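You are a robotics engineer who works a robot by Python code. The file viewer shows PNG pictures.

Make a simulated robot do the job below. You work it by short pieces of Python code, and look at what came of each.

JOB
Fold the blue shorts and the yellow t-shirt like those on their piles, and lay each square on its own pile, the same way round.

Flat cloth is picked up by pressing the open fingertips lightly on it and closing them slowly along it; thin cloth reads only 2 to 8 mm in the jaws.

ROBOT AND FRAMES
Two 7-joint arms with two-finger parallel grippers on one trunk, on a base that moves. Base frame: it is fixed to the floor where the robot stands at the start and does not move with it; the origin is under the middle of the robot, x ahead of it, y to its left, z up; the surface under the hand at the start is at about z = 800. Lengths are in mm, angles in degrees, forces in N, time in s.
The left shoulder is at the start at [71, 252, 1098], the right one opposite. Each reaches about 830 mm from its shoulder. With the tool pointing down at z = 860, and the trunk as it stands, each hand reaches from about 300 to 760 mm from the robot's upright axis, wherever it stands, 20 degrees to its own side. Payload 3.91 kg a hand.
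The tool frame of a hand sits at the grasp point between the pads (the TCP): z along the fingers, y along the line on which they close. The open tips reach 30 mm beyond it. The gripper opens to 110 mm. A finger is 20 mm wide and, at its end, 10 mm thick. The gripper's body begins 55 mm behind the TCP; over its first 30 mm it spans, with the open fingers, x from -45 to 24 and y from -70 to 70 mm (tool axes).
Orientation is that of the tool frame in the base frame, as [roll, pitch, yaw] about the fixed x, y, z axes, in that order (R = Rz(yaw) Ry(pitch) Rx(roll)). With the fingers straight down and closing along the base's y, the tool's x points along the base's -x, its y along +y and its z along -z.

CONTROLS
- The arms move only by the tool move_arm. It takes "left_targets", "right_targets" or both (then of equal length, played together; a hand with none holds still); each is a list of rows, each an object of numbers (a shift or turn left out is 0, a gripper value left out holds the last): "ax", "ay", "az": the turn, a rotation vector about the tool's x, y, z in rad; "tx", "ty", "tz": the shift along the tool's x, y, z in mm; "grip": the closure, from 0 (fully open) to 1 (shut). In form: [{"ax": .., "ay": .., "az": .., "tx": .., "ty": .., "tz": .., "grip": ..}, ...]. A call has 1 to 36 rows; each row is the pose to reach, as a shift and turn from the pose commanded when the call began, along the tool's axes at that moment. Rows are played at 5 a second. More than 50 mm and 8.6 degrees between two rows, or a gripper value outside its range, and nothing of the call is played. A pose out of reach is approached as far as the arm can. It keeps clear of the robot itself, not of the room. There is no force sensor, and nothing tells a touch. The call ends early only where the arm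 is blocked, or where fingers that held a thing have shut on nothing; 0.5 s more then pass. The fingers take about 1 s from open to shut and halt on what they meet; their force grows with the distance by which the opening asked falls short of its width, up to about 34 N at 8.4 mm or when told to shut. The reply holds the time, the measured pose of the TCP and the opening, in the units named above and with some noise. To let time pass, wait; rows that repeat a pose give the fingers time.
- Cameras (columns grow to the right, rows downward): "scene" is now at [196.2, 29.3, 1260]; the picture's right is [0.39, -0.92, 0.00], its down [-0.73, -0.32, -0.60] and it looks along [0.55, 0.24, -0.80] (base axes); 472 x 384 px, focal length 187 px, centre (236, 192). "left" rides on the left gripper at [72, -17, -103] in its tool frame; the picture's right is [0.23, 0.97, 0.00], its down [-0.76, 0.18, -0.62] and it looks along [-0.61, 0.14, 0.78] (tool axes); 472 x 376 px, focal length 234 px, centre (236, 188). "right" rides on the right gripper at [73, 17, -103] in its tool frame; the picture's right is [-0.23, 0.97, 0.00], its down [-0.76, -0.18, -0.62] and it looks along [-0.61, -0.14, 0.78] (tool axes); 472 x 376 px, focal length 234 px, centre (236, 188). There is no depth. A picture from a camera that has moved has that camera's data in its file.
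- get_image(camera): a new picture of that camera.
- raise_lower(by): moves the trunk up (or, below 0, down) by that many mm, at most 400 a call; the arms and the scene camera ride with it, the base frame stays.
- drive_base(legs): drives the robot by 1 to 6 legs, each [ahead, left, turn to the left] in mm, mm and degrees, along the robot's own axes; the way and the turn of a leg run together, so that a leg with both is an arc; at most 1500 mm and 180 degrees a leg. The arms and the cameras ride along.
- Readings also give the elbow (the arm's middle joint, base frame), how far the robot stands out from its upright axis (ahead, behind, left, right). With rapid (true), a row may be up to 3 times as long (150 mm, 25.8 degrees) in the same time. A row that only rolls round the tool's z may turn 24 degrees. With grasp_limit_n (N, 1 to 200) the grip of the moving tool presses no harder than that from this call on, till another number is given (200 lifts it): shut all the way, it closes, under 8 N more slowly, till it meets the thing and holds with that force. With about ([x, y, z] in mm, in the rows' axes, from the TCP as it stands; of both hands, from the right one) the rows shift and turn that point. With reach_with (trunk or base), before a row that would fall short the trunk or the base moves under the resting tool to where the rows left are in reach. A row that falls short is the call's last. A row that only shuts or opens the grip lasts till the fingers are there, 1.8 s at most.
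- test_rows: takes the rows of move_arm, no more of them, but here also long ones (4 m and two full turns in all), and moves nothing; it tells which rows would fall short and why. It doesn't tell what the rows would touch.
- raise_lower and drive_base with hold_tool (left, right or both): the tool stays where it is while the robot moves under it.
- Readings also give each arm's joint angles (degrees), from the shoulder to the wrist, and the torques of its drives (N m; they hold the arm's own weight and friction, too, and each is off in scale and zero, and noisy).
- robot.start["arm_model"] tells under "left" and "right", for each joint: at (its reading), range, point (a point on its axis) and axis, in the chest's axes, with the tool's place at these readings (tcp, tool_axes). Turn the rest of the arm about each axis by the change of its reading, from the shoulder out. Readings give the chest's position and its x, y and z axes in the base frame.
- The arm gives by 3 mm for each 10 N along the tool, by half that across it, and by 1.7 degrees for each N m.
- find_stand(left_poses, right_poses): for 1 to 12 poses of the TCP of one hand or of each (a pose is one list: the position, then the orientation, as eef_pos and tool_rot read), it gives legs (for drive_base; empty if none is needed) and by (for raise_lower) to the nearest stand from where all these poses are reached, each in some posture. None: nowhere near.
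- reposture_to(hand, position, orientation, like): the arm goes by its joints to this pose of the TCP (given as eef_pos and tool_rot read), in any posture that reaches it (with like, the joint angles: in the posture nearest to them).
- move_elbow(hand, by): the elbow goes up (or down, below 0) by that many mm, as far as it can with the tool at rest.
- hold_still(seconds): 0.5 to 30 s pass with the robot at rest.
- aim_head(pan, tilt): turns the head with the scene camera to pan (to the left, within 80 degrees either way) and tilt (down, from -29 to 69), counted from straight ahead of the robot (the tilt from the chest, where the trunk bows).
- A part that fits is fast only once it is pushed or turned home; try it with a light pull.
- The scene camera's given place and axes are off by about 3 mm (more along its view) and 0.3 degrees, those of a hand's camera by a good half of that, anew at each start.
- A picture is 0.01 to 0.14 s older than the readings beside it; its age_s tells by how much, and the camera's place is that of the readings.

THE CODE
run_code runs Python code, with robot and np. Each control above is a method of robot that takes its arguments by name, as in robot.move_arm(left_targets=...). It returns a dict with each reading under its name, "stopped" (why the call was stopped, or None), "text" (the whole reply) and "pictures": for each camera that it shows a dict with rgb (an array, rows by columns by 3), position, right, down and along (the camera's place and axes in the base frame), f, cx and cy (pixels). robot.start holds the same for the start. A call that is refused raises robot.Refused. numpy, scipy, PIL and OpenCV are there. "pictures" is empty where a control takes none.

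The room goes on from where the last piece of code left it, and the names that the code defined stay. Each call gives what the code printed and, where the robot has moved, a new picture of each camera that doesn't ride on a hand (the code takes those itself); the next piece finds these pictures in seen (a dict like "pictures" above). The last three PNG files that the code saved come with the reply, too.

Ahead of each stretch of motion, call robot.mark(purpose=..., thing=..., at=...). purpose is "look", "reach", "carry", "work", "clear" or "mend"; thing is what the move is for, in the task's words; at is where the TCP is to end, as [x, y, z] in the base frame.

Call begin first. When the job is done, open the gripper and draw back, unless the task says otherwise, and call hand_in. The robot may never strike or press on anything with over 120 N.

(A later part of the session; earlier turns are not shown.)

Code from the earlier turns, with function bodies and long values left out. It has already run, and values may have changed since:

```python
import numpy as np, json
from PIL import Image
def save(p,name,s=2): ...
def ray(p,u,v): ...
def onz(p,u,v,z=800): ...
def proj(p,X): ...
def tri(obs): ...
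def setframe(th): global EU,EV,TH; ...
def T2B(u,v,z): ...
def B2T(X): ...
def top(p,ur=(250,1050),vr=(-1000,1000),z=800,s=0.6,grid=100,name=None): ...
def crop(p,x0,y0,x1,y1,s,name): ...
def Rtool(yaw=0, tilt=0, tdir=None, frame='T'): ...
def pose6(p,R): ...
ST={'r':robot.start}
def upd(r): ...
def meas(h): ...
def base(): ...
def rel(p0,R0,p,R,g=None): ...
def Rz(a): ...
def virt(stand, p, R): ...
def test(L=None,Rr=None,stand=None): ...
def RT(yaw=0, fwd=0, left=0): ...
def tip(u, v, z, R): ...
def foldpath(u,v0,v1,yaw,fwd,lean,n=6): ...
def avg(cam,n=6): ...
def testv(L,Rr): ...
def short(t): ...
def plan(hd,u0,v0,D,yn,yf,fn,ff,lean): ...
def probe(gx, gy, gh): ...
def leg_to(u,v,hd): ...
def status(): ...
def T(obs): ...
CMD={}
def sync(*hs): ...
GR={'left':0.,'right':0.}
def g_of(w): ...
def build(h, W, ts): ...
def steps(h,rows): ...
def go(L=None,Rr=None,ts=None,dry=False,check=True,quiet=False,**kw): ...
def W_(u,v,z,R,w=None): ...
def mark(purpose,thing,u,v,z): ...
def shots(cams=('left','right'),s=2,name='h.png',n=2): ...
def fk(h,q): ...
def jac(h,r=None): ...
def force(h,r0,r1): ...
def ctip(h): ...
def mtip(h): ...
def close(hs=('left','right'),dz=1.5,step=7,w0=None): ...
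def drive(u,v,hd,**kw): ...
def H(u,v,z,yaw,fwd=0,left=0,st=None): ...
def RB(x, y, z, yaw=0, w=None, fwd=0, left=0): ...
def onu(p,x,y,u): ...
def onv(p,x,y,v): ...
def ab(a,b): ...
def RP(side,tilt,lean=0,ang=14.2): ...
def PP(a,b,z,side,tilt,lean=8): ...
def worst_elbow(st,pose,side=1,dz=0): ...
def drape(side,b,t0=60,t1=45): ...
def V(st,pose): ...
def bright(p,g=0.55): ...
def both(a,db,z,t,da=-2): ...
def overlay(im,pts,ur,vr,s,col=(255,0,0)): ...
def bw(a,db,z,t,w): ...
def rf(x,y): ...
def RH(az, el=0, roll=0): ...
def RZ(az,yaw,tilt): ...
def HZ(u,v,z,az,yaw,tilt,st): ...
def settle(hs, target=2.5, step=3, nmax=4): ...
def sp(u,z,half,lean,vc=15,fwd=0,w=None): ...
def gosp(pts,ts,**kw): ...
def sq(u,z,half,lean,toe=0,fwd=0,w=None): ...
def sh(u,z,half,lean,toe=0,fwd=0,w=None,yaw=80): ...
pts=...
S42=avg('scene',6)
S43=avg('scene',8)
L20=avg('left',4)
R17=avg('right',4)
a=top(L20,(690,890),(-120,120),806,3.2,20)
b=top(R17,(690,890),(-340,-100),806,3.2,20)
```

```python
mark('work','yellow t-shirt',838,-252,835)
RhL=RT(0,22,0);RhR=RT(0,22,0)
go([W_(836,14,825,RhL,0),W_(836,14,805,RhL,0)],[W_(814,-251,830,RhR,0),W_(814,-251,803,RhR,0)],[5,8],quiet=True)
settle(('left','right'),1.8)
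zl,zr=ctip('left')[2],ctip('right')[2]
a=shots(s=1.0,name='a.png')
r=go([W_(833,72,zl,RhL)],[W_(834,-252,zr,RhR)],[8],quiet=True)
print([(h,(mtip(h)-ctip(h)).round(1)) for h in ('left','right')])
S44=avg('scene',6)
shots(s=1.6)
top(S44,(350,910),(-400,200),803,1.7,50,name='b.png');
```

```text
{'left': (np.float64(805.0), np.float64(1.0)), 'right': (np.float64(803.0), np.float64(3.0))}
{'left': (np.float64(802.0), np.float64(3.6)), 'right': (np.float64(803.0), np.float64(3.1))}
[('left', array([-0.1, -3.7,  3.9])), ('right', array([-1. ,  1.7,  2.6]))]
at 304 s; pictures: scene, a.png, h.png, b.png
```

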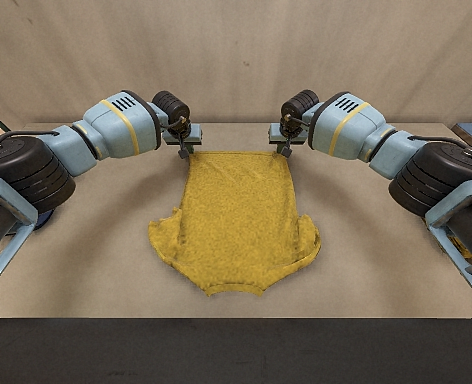

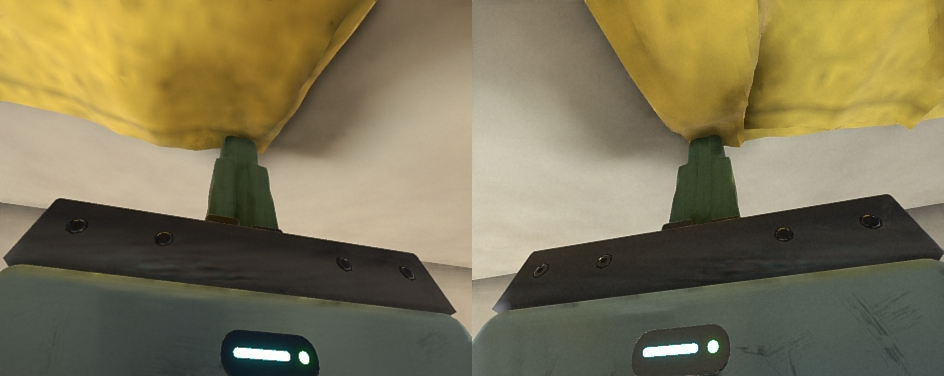

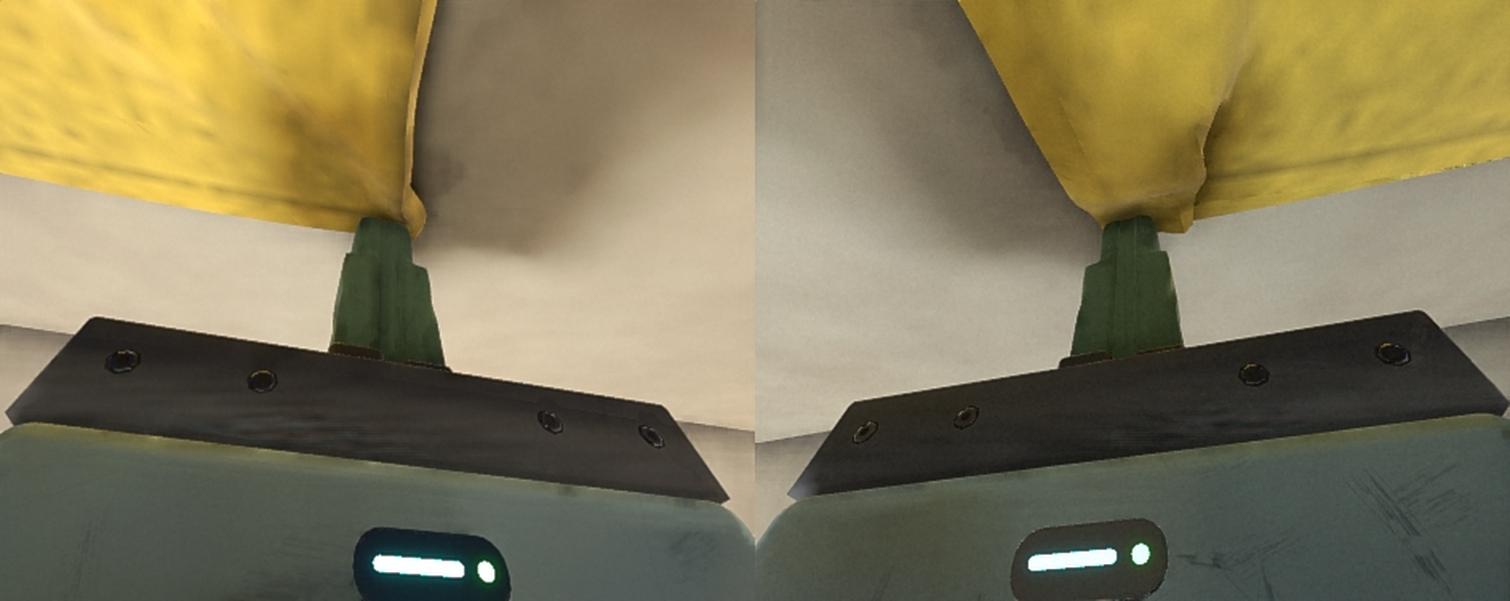

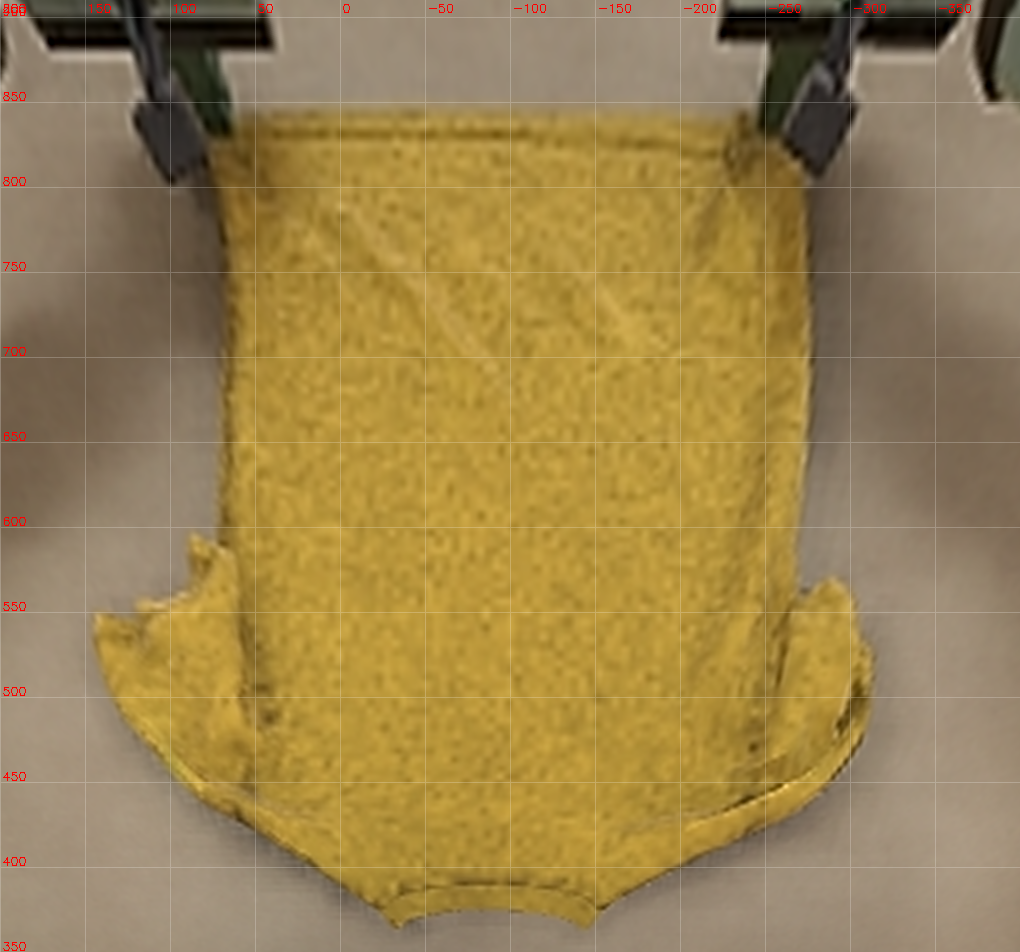

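```python
def sidepath(u,v0,v1,fwd,lean,st,yaw=0):
    sg=np.sign(v0-v1);c=(v0+v1)/2;r=abs(v0-v1)/2
    return [H(u,v0,880,yaw,fwd,0,st),H(u,v0,803,yaw,fwd,0,st),H(u,c,803+r*.9,yaw,fwd,sg*lean*.5,st),H(u,v1,815,yaw,fwd,sg*lean,st),H(u,v1-sg*45,830,yaw,fwd,sg*lean*.6,st)]
def trial(side,nearhand,st,lean=35):
    if side=='L': n=(538,135,-130);f=(832,68,-55)
    else: n=(510,-300,-65);f=(832,-245,-120)
    Nn=sidepath(*n,0,lean,st);F=sidepath(*f,20,lean,st)
    L,Rr=(Nn,F) if nearhand=='left' else (F,Nn)
    return short(testv(L,Rr))
for st in [(150,-100,0),(150,-200,20),(150,-250,30),(150,-300,30),(150,-200,35),(150,-300,40)]:
    print('L left-near',st,trial('L','left',st))
for st in [(150,100,-20),(150,200,-30),(150,300,-35),(150,250,-40)]:
    print('L right-near',st,trial('L','right',st))
for st in [(150,0,-20),(150,70,-30),(150,120,-30),(150,120,-40)]:
    print('R right-near',st,trial('R','right',st))
for st in [(150,-350,30),(150,-420,30),(150,-420,40)]:
    print('R left-near',st,trial('R','left',st))
```

```text
L left-near (150, -100, 0) right hand would fall short: row 1, 2, 3 (row 1: the arm would meet the robot's body; short by 107.0 mm and 1.0 degrees
L left-near (150, -200, 20) left hand would fall short: row 4, 5 (row 4: the arm would meet the robot's body; short by 23.0 mm and 2.0 degrees; the last pose is in reach with the trunk moved by 50.0 mm | right hand would fall short: row 1, 2 (row 1: the arm is stretched; short by 37.0 mm and 4.0 degrees
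L left-near (150, -250, 30) left hand would fall short: row 4, 5 (row 4: the arm would meet the robot's body; short by 45.0 mm and 4.0 degrees | right hand would fall short: row 1, 2 (row 1: the arm is stretched; short by 13.0 mm and 3.0 degrees
L left-near (150, -300, 30) right hand would fall short: row 1, 2, 3 (row 1: the arm is stretched; short by 72.0 mm and 14.0 degrees
L left-near (150, -200, 35) left hand would fall short: row 4, 5 (row 4: the arm would meet the robot's body; short by 122.0 mm and 12.0 degrees
L left-near (150, -300, 40) left hand would fall short: row 4, 5 (row 4: the arm would meet the robot's body; short by 66.0 mm and 6.0 degrees | right hand would fall short: row 2 (row 2: the arm is stretched; short by 67.0 mm and 0.0 degrees
L right-near (150, 100, -20) left hand would fall short: row 4, 5 (row 4: the arm is stretched; short by 30.0 mm and 6.0 degrees
L right-near (150, 200, -30) left hand would fall short: row 4, 5 (row 4: the arm is stretched; short by 53.0 mm and 11.0 degrees
L right-near (150, 300, -35) left hand would fall short: row 3, 4, 5 (row 3: the arm is stretched; short by 17.0 mm and 3.0 degrees | right hand would fall short: row 4, 5 (row 4: joint 7 at its end (1 is at the shoulder); short by 29.0 mm and 3.0 degrees
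L right-near (150, 250, -40) left hand would fall short: row 4, 5 (row 4: the arm is stretched; short by 47.0 mm and 10.0 degrees | right hand would fall short: row 4, 5 (row 4: joint 7 at its end (1 is at the shoulder); short by 10.0 mm and 1.0 degrees
R right-near (150, 0, -20) left hand would fall short: row 1, 2 (row 1: the arm would meet the robot's body; short by 11.0 mm and 1.0 degrees | right hand would fall short: row 4 (row 4: the arm would meet the robot's body; short by 9.0 mm and 1.0 degrees
R right-near (150, 70, -30) left hand would fall short: row 1, 2 (row 1: the arm is stretched; short by 13.0 mm and 3.0 degrees
R right-near (150, 120, -30) left hand would fall short: row 1, 2, 3 (row 1: the arm is stretched; short by 75.0 mm and 13.0 degrees
R right-near (150, 120, -40) left hand would fall short: row 2 (row 2: the arm is stretched; short by 57.0 mm and 0.0 degrees | right hand would fall short: row 4, 5 (row 4: the arm would meet the robot's body; short by 20.0 mm and 2.0 degrees; the last pose is in reach with the trunk moved by 50.0 mm
R left-near (150, -350, 30) right hand would fall short: row 4, 5 (row 4: the arm is stretched; short by 36.0 mm and 7.0 degrees
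R left-near (150, -420, 30) right hand would fall short: row 4, 5 (row 4: the arm is stretched; short by 81.0 mm and 17.0 degrees
R left-near (150, -420, 40) right hand would fall short: row 4, 5 (row 4: the arm is stretched; short by 42.0 mm and 8.0 degrees
at 304 s; pictures: scene
```

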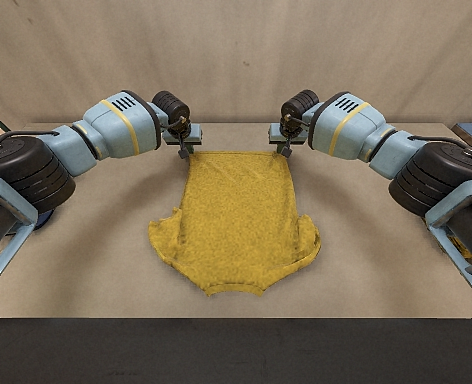

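```python
def trial(side,st,lean=35,ff=30,fn=0):
    if side=='L': n=(538,135,-130);f=(835,68,-55)
    else: n=(510,-300,-65);f=(835,-245,-120)
    Nn=sidepath(*n,fn,lean,st);F=sidepath(*f,ff,lean,st)
    return short(testv(F,Nn))
for st in [(180,30,-20),(180,60,-20),(175,60,-25),(175,100,-25),(165,60,-30),(165,100,-30),(140,60,-25),(140,100,-30),(180,100,-15),(180,130,-22)]:
    print(st,'\n  L',trial('L',st),'\n  R',trial('R',st))
```

```text
(180, 30, -20) 
  L right hand would fall short: row 1, 2 (row 1: the arm would meet the robot's body; short by 59.0 mm and 3.0 degrees 
  R every row is in reach
(180, 60, -20) 
  L right hand would fall short: row 1, 2 (row 1: the arm would meet the robot's body; short by 21.0 mm and 1.0 degrees 
  R left hand would fall short: row 1, 2 (row 1: the arm would meet the robot's body; short by 38.0 mm and 3.0 degrees
(175, 60, -25) 
  L right hand would fall short: row 1, 2 (row 1: the arm would meet the robot's body; short by 59.0 mm and 4.0 degrees 
  R every row is in reach
(175, 100, -25) 
  L right hand would fall short: row 1, 2 (row 1: the arm would meet the robot's body; short by 11.0 mm and 1.0 degrees 
  R left hand would fall short: row 1, 2, 3 (row 1: the arm is stretched; short by 49.0 mm and 5.0 degrees
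(165, 60, -30) 
  L right hand would fall short: row 1, 2, 3 (row 1: the arm would meet the robot's body; short by 98.0 mm and 6.0 degrees 
  R right hand would fall short: row 4 (row 4: the arm would meet the robot's body; short by 9.0 mm and 1.0 degrees
(165, 100, -30) 
  L right hand would fall short: row 1, 2 (row 1: the arm would meet the robot's body; short by 52.0 mm and 3.0 degrees 
  R left hand would fall short: row 1, 2 (row 1: the arm is stretched; short by 11.0 mm and 2.0 degrees
(140, 60, -25) 
  L right hand would fall short: row 1, 2, 3 (row 1: the arm would meet the robot's body; short by 72.0 mm and 4.0 degrees 
  R left hand would fall short: row 1, 2 (row 1: the arm would meet the robot's body; short by 23.0 mm and 3.0 degrees
(140, 100, -30) 
  L right hand would fall short: row 1, 2 (row 1: the arm would meet the robot's body; short by 64.0 mm and 4.0 degrees 
  R left hand would fall short: row 1, 2 (row 1: the arm is stretched; short by 31.0 mm and 6.0 degrees
(180, 100, -15) 
  L left hand would fall short: row 4, 5 (row 4: the arm would meet the robot's body; short by 21.0 mm and 4.0 degrees 
  R left hand would fall short: row 1, 2, 3 (row 1: the arm would meet the robot's body; short by 141.0 mm and 7.0 degrees
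(180, 130, -22) 
  L left hand would fall short: row 4, 5 (row 4: the arm is stretched; short by 8.0 mm and 2.0 degrees; the last pose is in reach with the trunk moved by -50.0 mm 
  R left hand would fall short: row 1, 2, 3 (row 1: the arm would meet the robot's body; short by 114.0 mm and 10.0 degrees
at 304 s; pictures: scene
```

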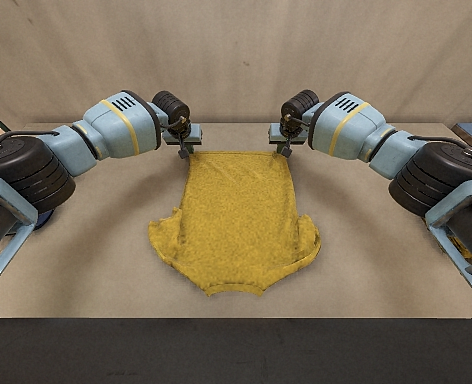

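```python
SL=(175,138,-27)
t=trial('L',SL);print(t);assert 'every' in t
mark('reach','yellow t-shirt',535,130,920)
go([W_(830,70,850,RhL),V(SL,tip(825,70,900,RT(0,28)))[:2]+(40,)],[W_(831,-252,850,RhR),V(SL,tip(535,120,900,RT(0,0)))[:2]+(40,)],[3,14])
S45=avg('scene',4)
drive(*SL)
r=upd(robot.aim_head(pan=10,tilt=55))
L21=avg('left',4);R18=avg('right',4);S46=avg('scene',4)
a=top(L21,(700,890),(-60,160),804,3.2,20);b=top(R18,(430,620),(-20,200),806,3.2,20)
Image.fromarray(np.hstack([a,b])).save('b.png')
top(S46,(350,910),(-400,200),803,1.7,50,name='a.png');
```

```text
every row is in reach
rows 24
t 309.6 stopped None base [ 89.7 -94.7] -0.3 trunk [-359.0, 155.0]
left tip [701.7 136.8 900. ] z-axis [ 0.42  0.21 -0.88] y-axis [-0.45  0.89 -0.  ] w 40.7 q [121.2, 39.6, -91.5, 101.7, -117.3, 88.6, -90.5] elbow [ 440.  349. 1099.]
right tip [418.9  51.5 899.8] z-axis [-0. -0. -1.] y-axis [-0.45  0.89 -0.  ] w 40.9 q [115.9, -12.0, -82.6, 96.0, -93.1, 98.9, -99.7] elbow [ 482. -248. 1075.]
t 312.6 stopped None base [176.6 132.3] -27.8 trunk [-359.0, 155.0]
left tip [823.3  53.6 899.5] z-axis [ 0.47 -0.01 -0.88] y-axis [0.02 1.   0.  ] w 40.7 q [121.2, 39.6, -91.5, 101.7, -117.3, 88.6, -90.5] elbow [ 689.  362. 1099.]
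right tip [533.6 108.8 899.7] z-axis [-0.01 -0.   -1.  ] y-axis [ 0.01  1.   -0.  ] w 40.9 q [115.9, -11.9, -82.6, 96.0, -93.1, 98.8, -99.7] elbow [ 451. -185. 1075.]
at 314 s; pictures: scene, b.png, a.png
```

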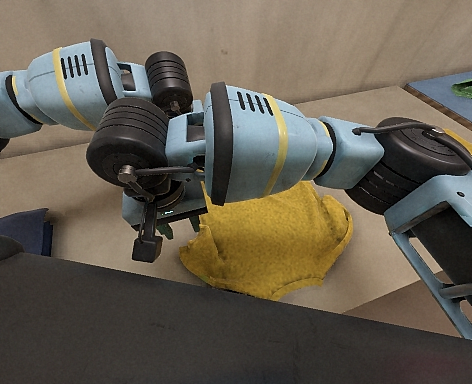

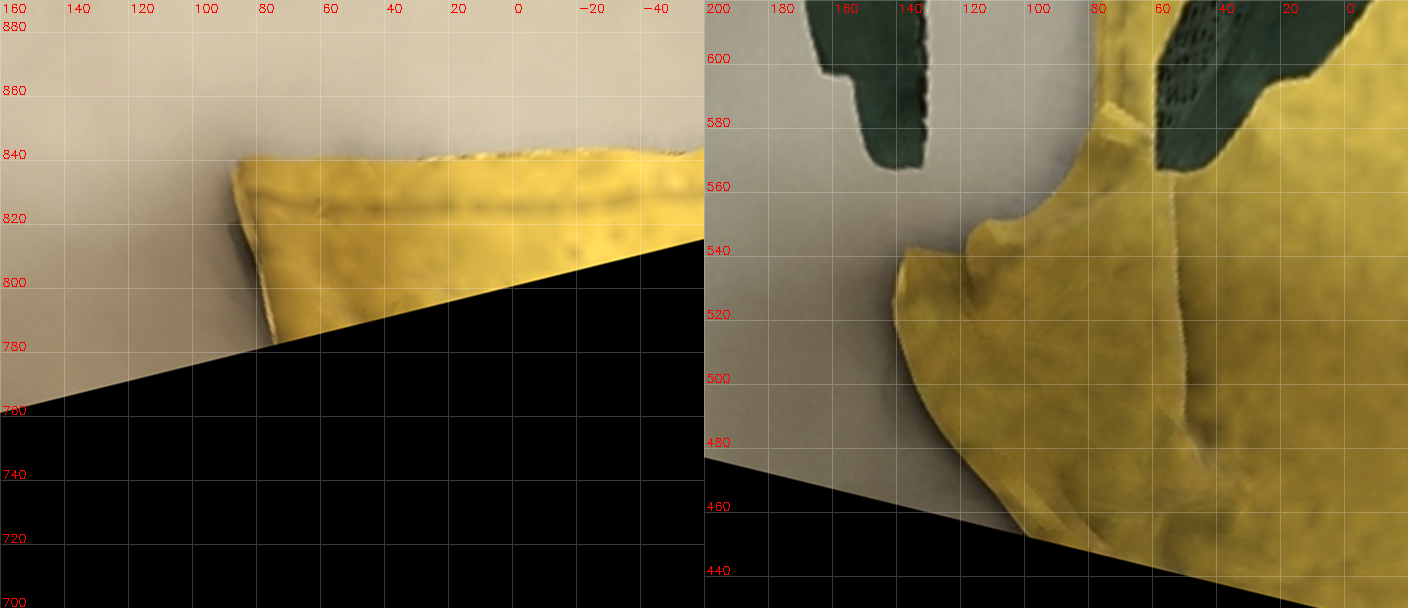

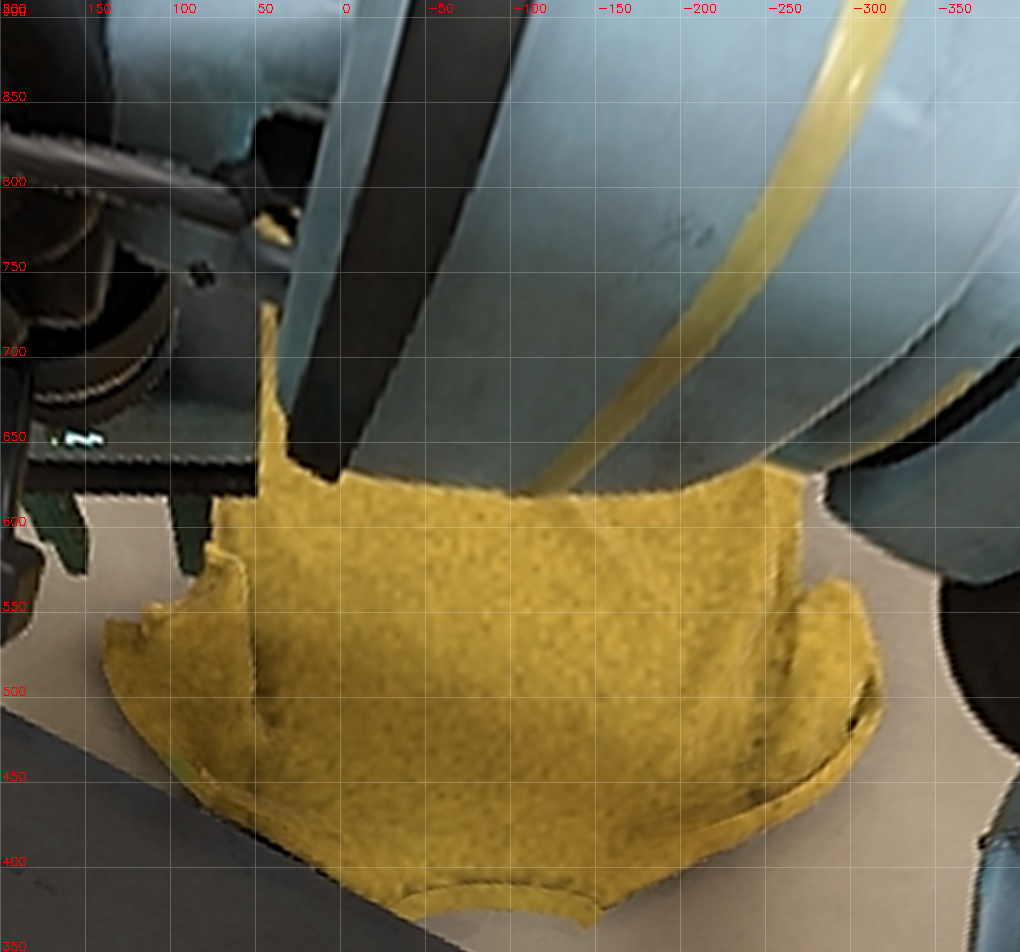

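```python
def close2(d,step=12):
    # d: hand -> shift (table frame) spread over the closing
    rows={};ws={h:ST['r'][h+'_grip_width'] for h in d}
    n=max(1,int(np.ceil((max(ws.values())-14)/step)))
    for h,s in d.items():
        p0,R0=CMD[h];s=T2B(*s)
        seq=list(np.linspace(ws[h],14,n+1)[1:])+[0,0]
        rows[h+'_targets']=[rel(p0,R0,p0+s*(1-w/ws[h]),R0,g_of(w)) for w in seq]
        CMD[h]=(p0+s,R0);GR[h]=1.
    r=upd(robot.move_arm(**rows));status();return r
mark('reach','yellow t-shirt',523,116,832)
RF_=RT(0,20);RN_=RT(0,0)
go([W_(829,65,830,RF_,29),W_(829,65,805,RF_,29)],[W_(524,116,828,RN_,35),W_(524,116,801,RN_,35)],[5,8],quiet=True)
settle(('left','right'),2.0)
shots(s=1.6,name='a.png')
close2({'left':(0,-6,.5),'right':(0,-6,.5)},step=10)
shots(s=1.6);
```

```text
{'left': (np.float64(805.0), np.float64(2.3)), 'right': (np.float64(801.0), np.float64(2.2))}
t 317.2 stopped None base [176.8 132.5] -27.9 trunk [-359.0, 155.0]
left tip [828.5  58.9 807.4] z-axis [ 0.35 -0.   -0.94] y-axis [-0.  1. -0.] w 3.0 q [112.4, 38.6, -92.9, 93.5, -116.8, 80.6, -93.8] elbow [ 687.  358. 1056.]
right tip [524.1 109.7 803.3] z-axis [ 0.   -0.01 -1.  ] y-axis [ 0.    1.   -0.01] w 3.7 q [108.1, -10.9, -93.2, 96.9, -102.0, 90.8, -99.7] elbow [ 444. -187. 1026.]
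at 317 s; pictures: scene, a.png, h.png
```

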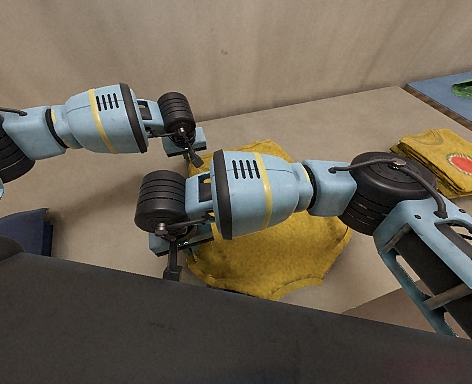

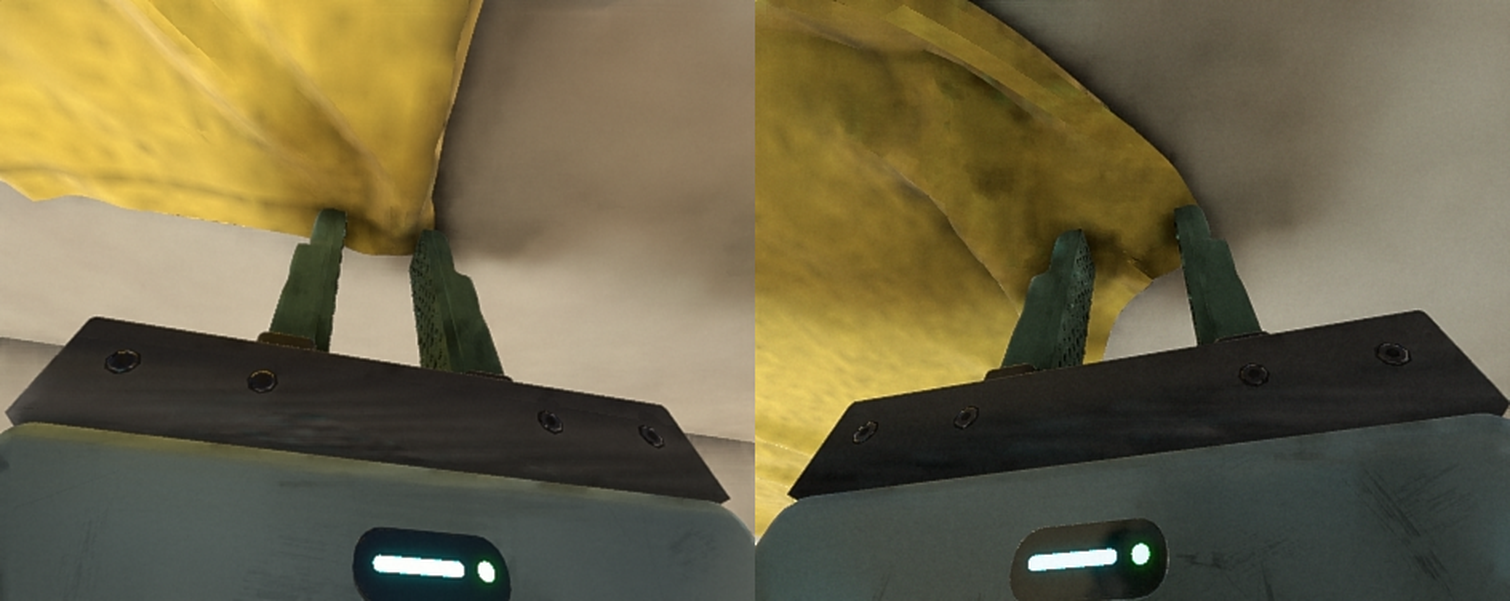

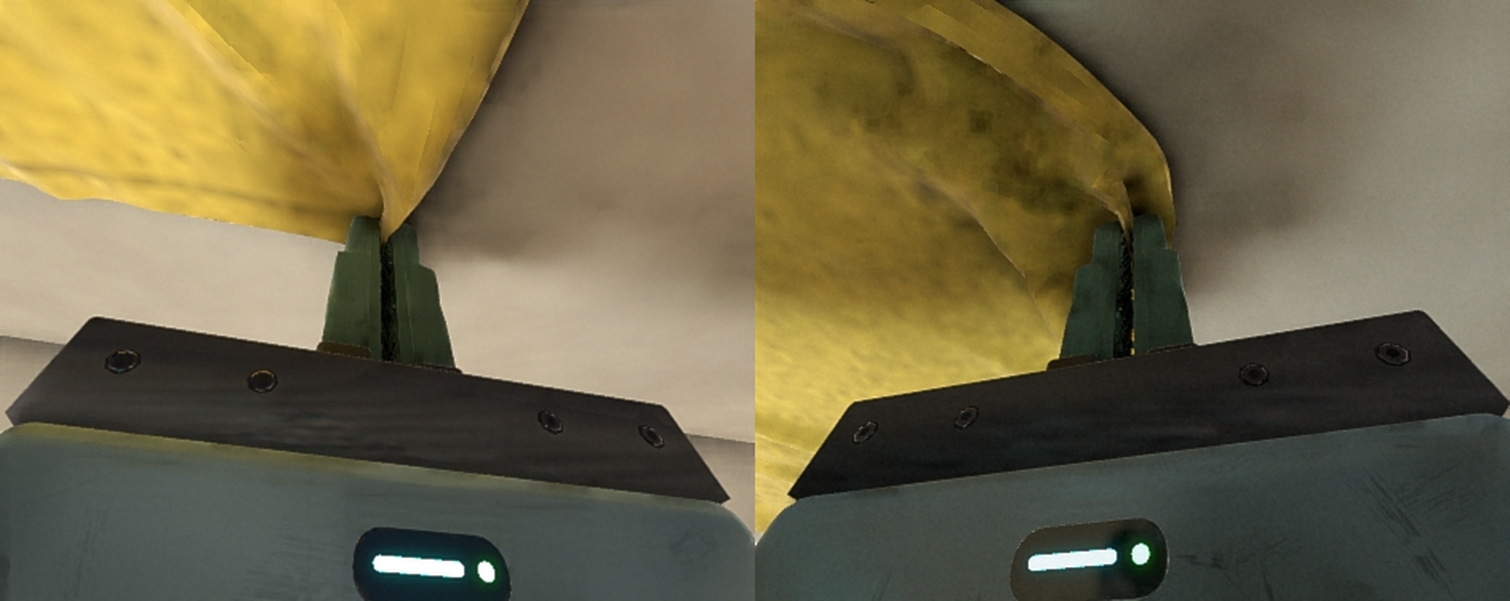

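```python
def arc(u,c,r,sg,fwd0,fwd1,lean,angs,z0=804,zend=8):
    W=[]
    for a in angs:
        s=a/180;t=np.radians(a)
        W.append(W_(u,c+sg*r*np.cos(t),z0+r*np.sin(t)*.97+zend*s,RT(0,fwd0+(fwd1-fwd0)*s,sg*lean*s)))
    return W
mark('work','yellow t-shirt',524,-110,850)
angs=[30,60,90,120,150,170]
go(arc(829,7,51,1,20,30,36,angs,807),arc(524,7,103,1,0,0,36,angs),[3,6,9,12,15,18])
S47=avg('scene',4);L22,R19=shots(s=1.6)
a=top(L22,(700,890),(-120,100),808,2.6,20);b=top(R19,(400,590),(-160,60),808,2.6,20)
Image.fromarray(np.hstack([a,b])).save('b.png')
top(S47,(350,910),(-400,200),806,1.7,50,name='a.png');
```

```text
rows 18
t 321.4 stopped None base [176.7 132.4] -27.9 trunk [-359.0, 155.0]
left tip [828.8 -42.9 824.2] z-axis [ 0.49  0.49 -0.72] y-axis [-0.    0.83  0.56] w 3.0 q [115.2, -1.7, -105.5, 49.1, -119.8, 100.4, -109.1] elbow [ 631.  135. 1058.]
right tip [524.1 -95.1 829.1] z-axis [ 0.    0.56 -0.83] y-axis [0.01 0.83 0.56] w 3.5 q [91.7, 35.2, -69.3, 109.2, -85.1, 78.0, -140.0] elbow [ 273. -393.  967.]
at 321 s; pictures: scene, h.png, b.png, a.png
```

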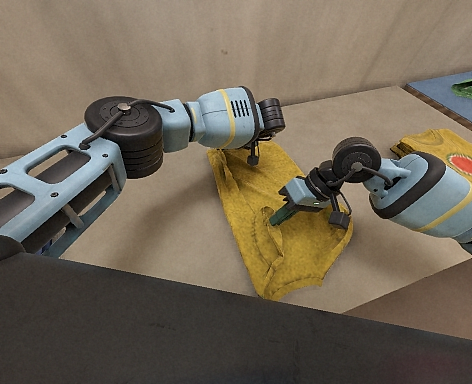

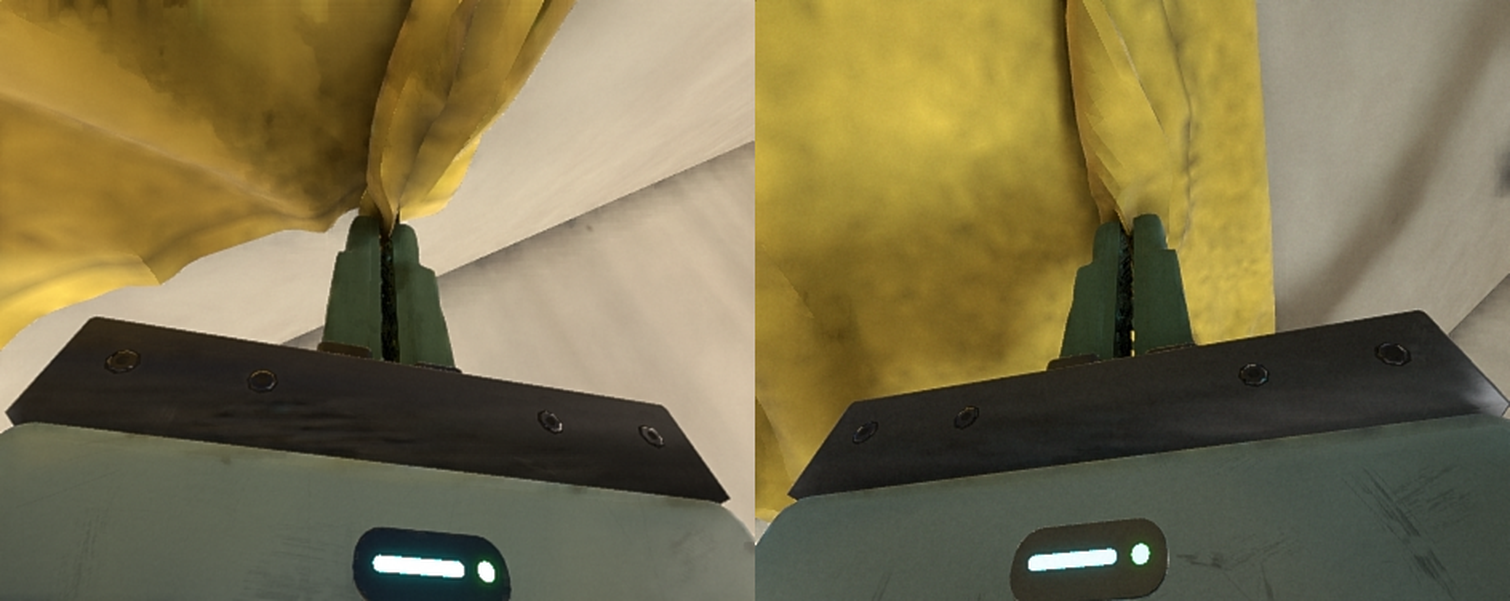

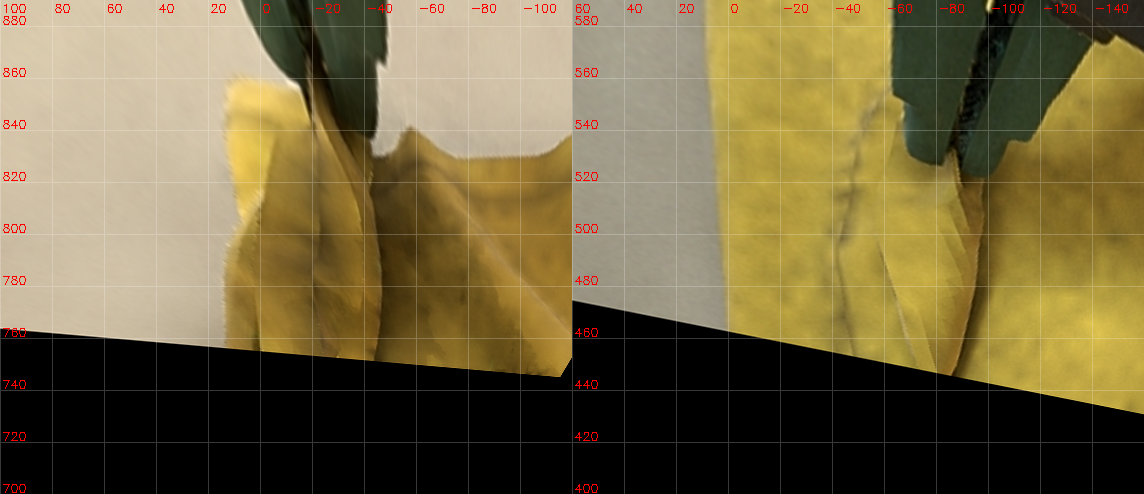

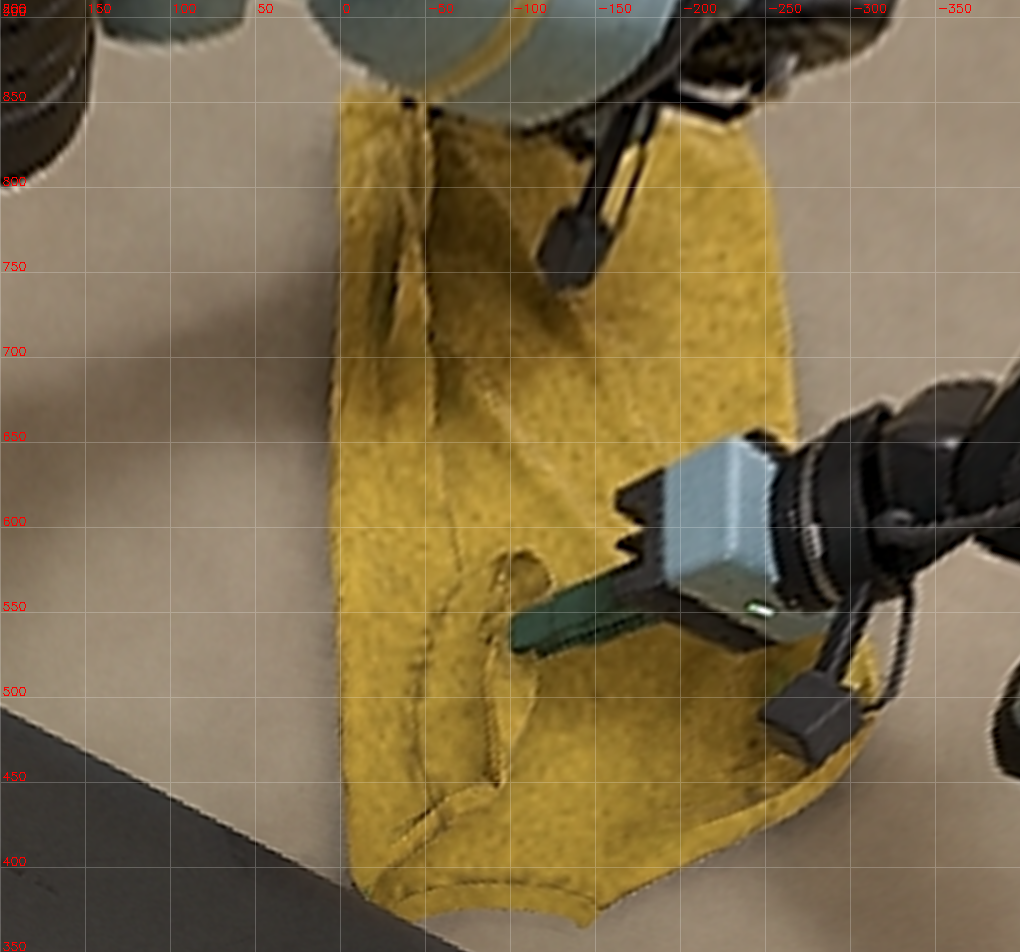

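```python
mark('clear','yellow t-shirt',524,-170,900)
Lw=[W_(828,-44,819,RT(0,30,34)),W_(828,-52,821,RT(0,30,24),24),W_(828,-75,818,RT(0,30,10),26),W_(828,-105,818,RT(0,30,5),26),W_(815,-120,880,RT(0,30,5),30)]
Rw=[W_(524,-95,816,RT(0,0,32)),W_(524,-103,818,RT(0,0,22),24),W_(522,-130,814,RT(0,0,8),26),W_(520,-165,814,RT(0,0,4),26),W_(515,-200,880,RT(0,0,4),30)]
go(Lw,Rw,[2,5,8,11,15],dry=True)
```

```text
rows 15 TEST: every row is in reach
at 321 s; pictures: scene
```

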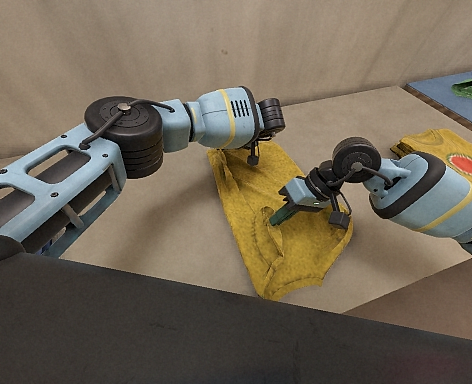

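```python
go(Lw,Rw,[2,5,8,11,15])
S48=avg('scene',6);L23,R20=shots(s=1.6)
top(S48,(350,910),(-400,200),806,1.7,50,name='a.png');
```

```text
rows 15
t 325.0 stopped None base [176.9 132.5] -27.9 trunk [-359.0, 155.0]
left tip [ 815.2 -119.8  880.1] z-axis [ 0.5   0.08 -0.86] y-axis [0.   1.   0.09] w 29.7 q [119.6, 4.9, -94.3, 62.9, -118.6, 88.7, -94.2] elbow [ 652.  167. 1091.]
right tip [ 514.9 -200.   880.9] z-axis [-0.    0.07 -1.  ] y-axis [-0.    1.    0.07] w 28.5 q [108.4, 37.8, -75.1, 113.2, -92.8, 97.8, -133.7] elbow [ 283. -412. 1047.]
at 325 s; pictures: scene, h.png, a.png
```

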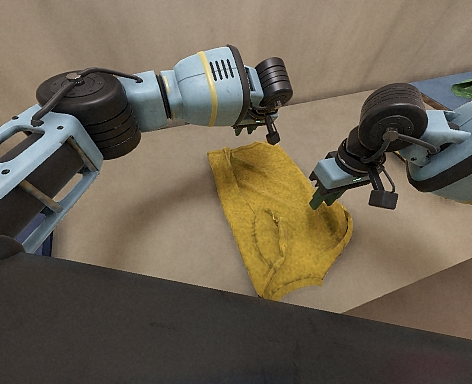

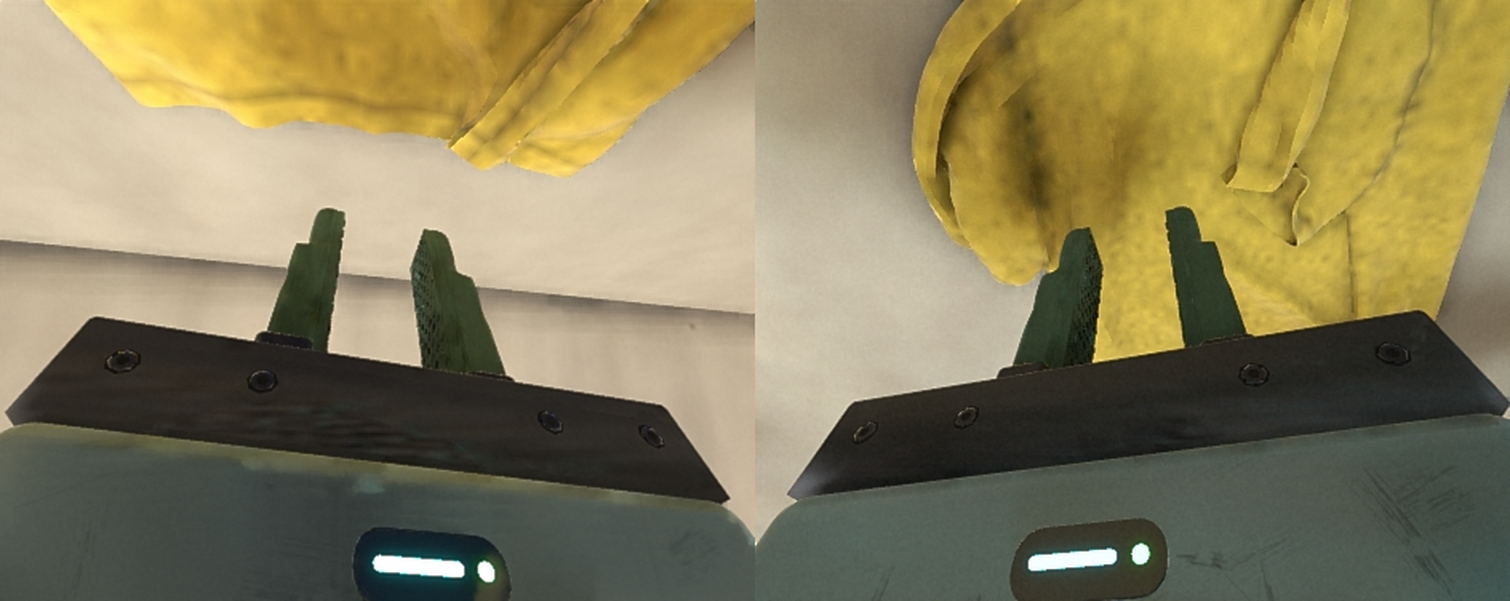

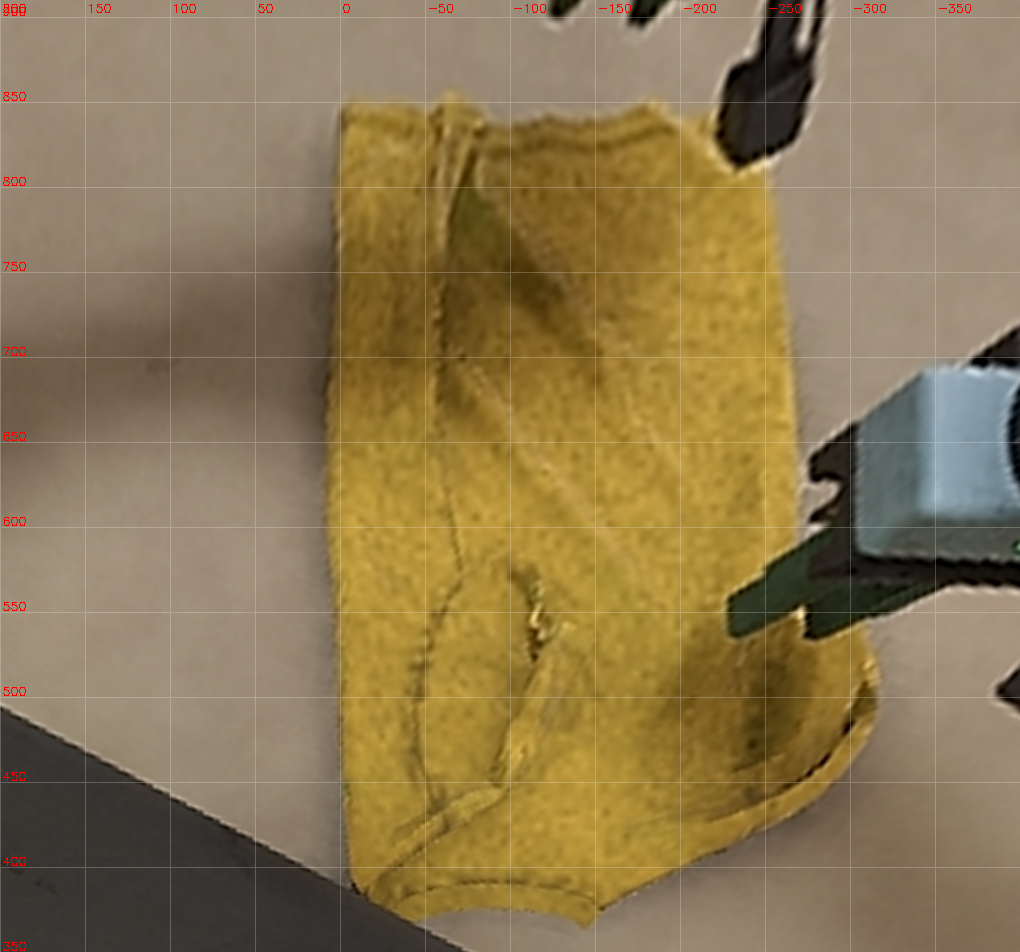

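```python
SR=(180,32,-22)
mark('reach','yellow t-shirt',520,-295,920)
go([V(SR,tip(822,-230,895,RT(0,28)))[:2]+(30,)],[V(SR,tip(515,-290,895,RT(0,0)))[:2]+(40,)],[5])
drive(*SR)
L24=avg('left',4);R21=avg('right',4);S49=avg('scene',4)
a=top(L24,(700,890),(-320,-100),804,3.2,20);b=top(R21,(410,600),(-380,-160),808,3.2,20)
Image.fromarray(np.hstack([a,b])).save('b.png')
top(S49,(350,910),(-400,200),805,1.7,50,name='a.png');
```

```text
rows 5
t 326.8 stopped None base [176.8 132.5] -27.9 trunk [-359.0, 155.0]
left tip [ 788.2 -194.5  895. ] z-axis [ 0.47 -0.05 -0.88] y-axis [ 0.1   0.99 -0.  ] w 29.7 q [120.0, -4.9, -91.4, 51.0, -116.7, 83.1, -100.2] elbow [ 621.  119. 1095.]
right tip [ 476.8 -222.3  895.3] z-axis [ 0. -0. -1.] y-axis [ 0.1   0.99 -0.  ] w 40.5 q [109.7, 43.6, -74.3, 121.0, -92.3, 101.1, -125.6] elbow [ 254. -428. 1057.]
t 328.5 stopped None base [180.8  36.7] -21.7 trunk [-360.0, 154.0]
left tip [ 822.8 -226.7  894.9] z-axis [ 0.47 -0.   -0.88] y-axis [-0.  1. -0.] w 29.7 q [120.0, -4.9, -91.4, 51.0, -116.7, 83.1, -100.2] elbow [ 624.   67. 1095.]
right tip [ 516.2 -287.4  894.8] z-axis [ 0. -0. -1.] y-axis [ 0.  1. -0.] w 40.5 q [109.7, 43.6, -74.3, 121.0, -92.2, 101.1, -125.6] elbow [ 315. -515. 1057.]
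at 328 s; pictures: scene, b.png, a.png
```

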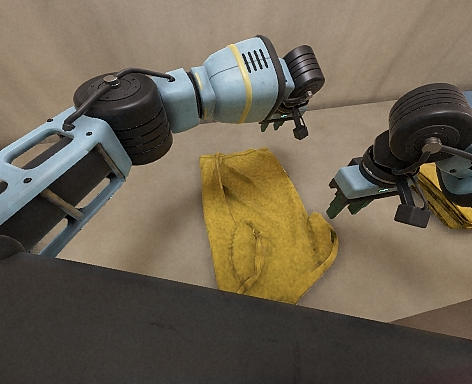

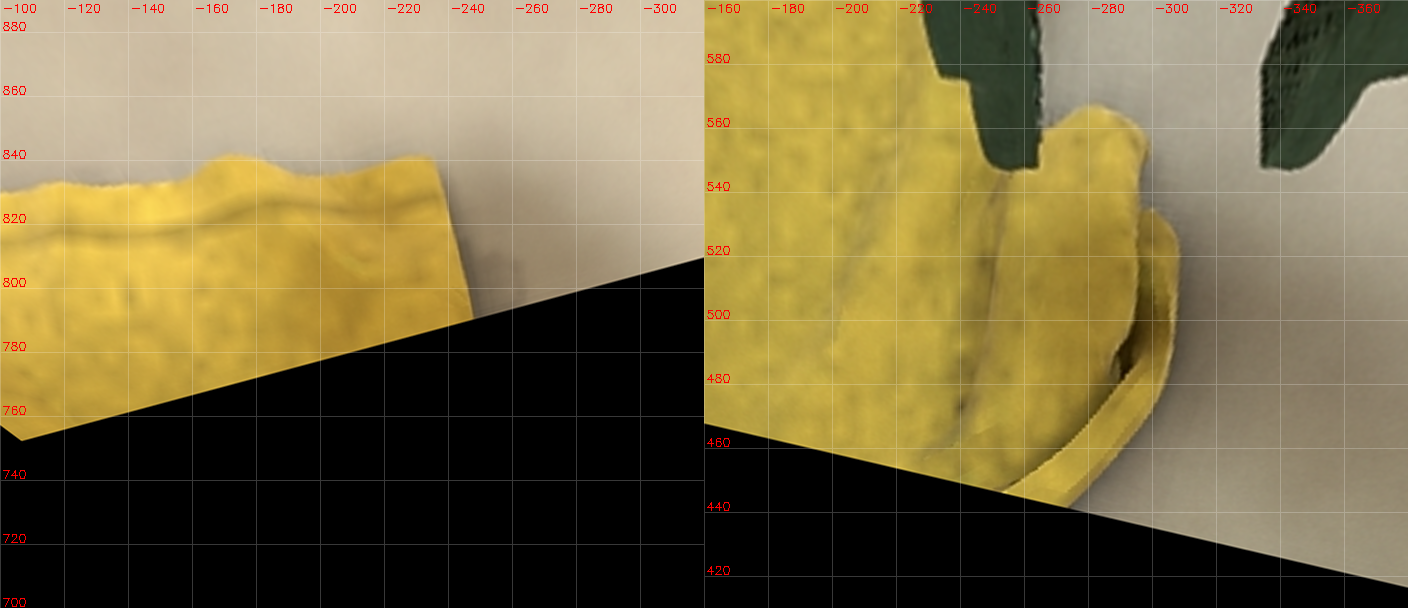

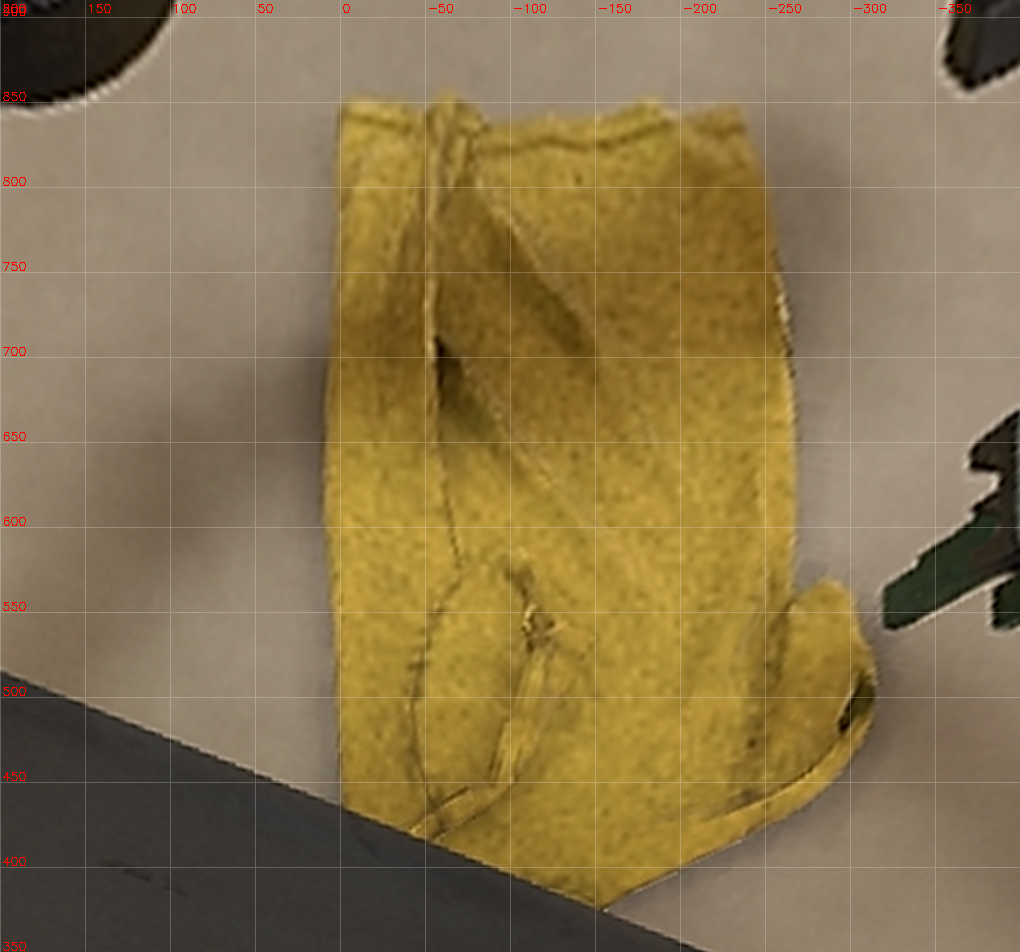

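```python
mark('reach','yellow t-shirt',517,-303,832)
RF_=RT(0,27)
go([W_(831,-221,830,RF_,29),W_(831,-221,806,RF_,29)],[W_(517,-303,835,RN_,28),W_(517,-303,800,RN_,28)],[4,7],quiet=True)
settle(('left','right'),2.0)
shots(s=1.6,name='a.png')
close2({'left':(0,0,.5),'right':(0,0,.5)},step=10)
shots(s=1.6);
```

```text
{'left': (np.float64(806.0), np.float64(0.6)), 'right': (np.float64(800.0), np.float64(3.2))}
{'left': (np.float64(803.0), np.float64(3.3)), 'right': (np.float64(800.0), np.float64(3.3))}
t 334.0 stopped None base [180.8  36.3] -21.7 trunk [-360.0, 154.0]
left tip [ 830.9 -220.4  806.5] z-axis [ 0.45  0.   -0.89] y-axis [0. 1. 0.] w 3.5 q [112.2, -6.2, -95.0, 45.0, -119.4, 75.0, -101.0] elbow [ 616.   62. 1049.]
right tip [ 516.5 -302.4  803.4] z-axis [ 0.  0. -1.] y-axis [-0.  1.  0.] w 2.3 q [99.9, 46.0, -79.4, 118.6, -104.1, 92.8, -130.9] elbow [ 293. -517. 1014.]
at 335 s; pictures: scene, a.png, h.png
```

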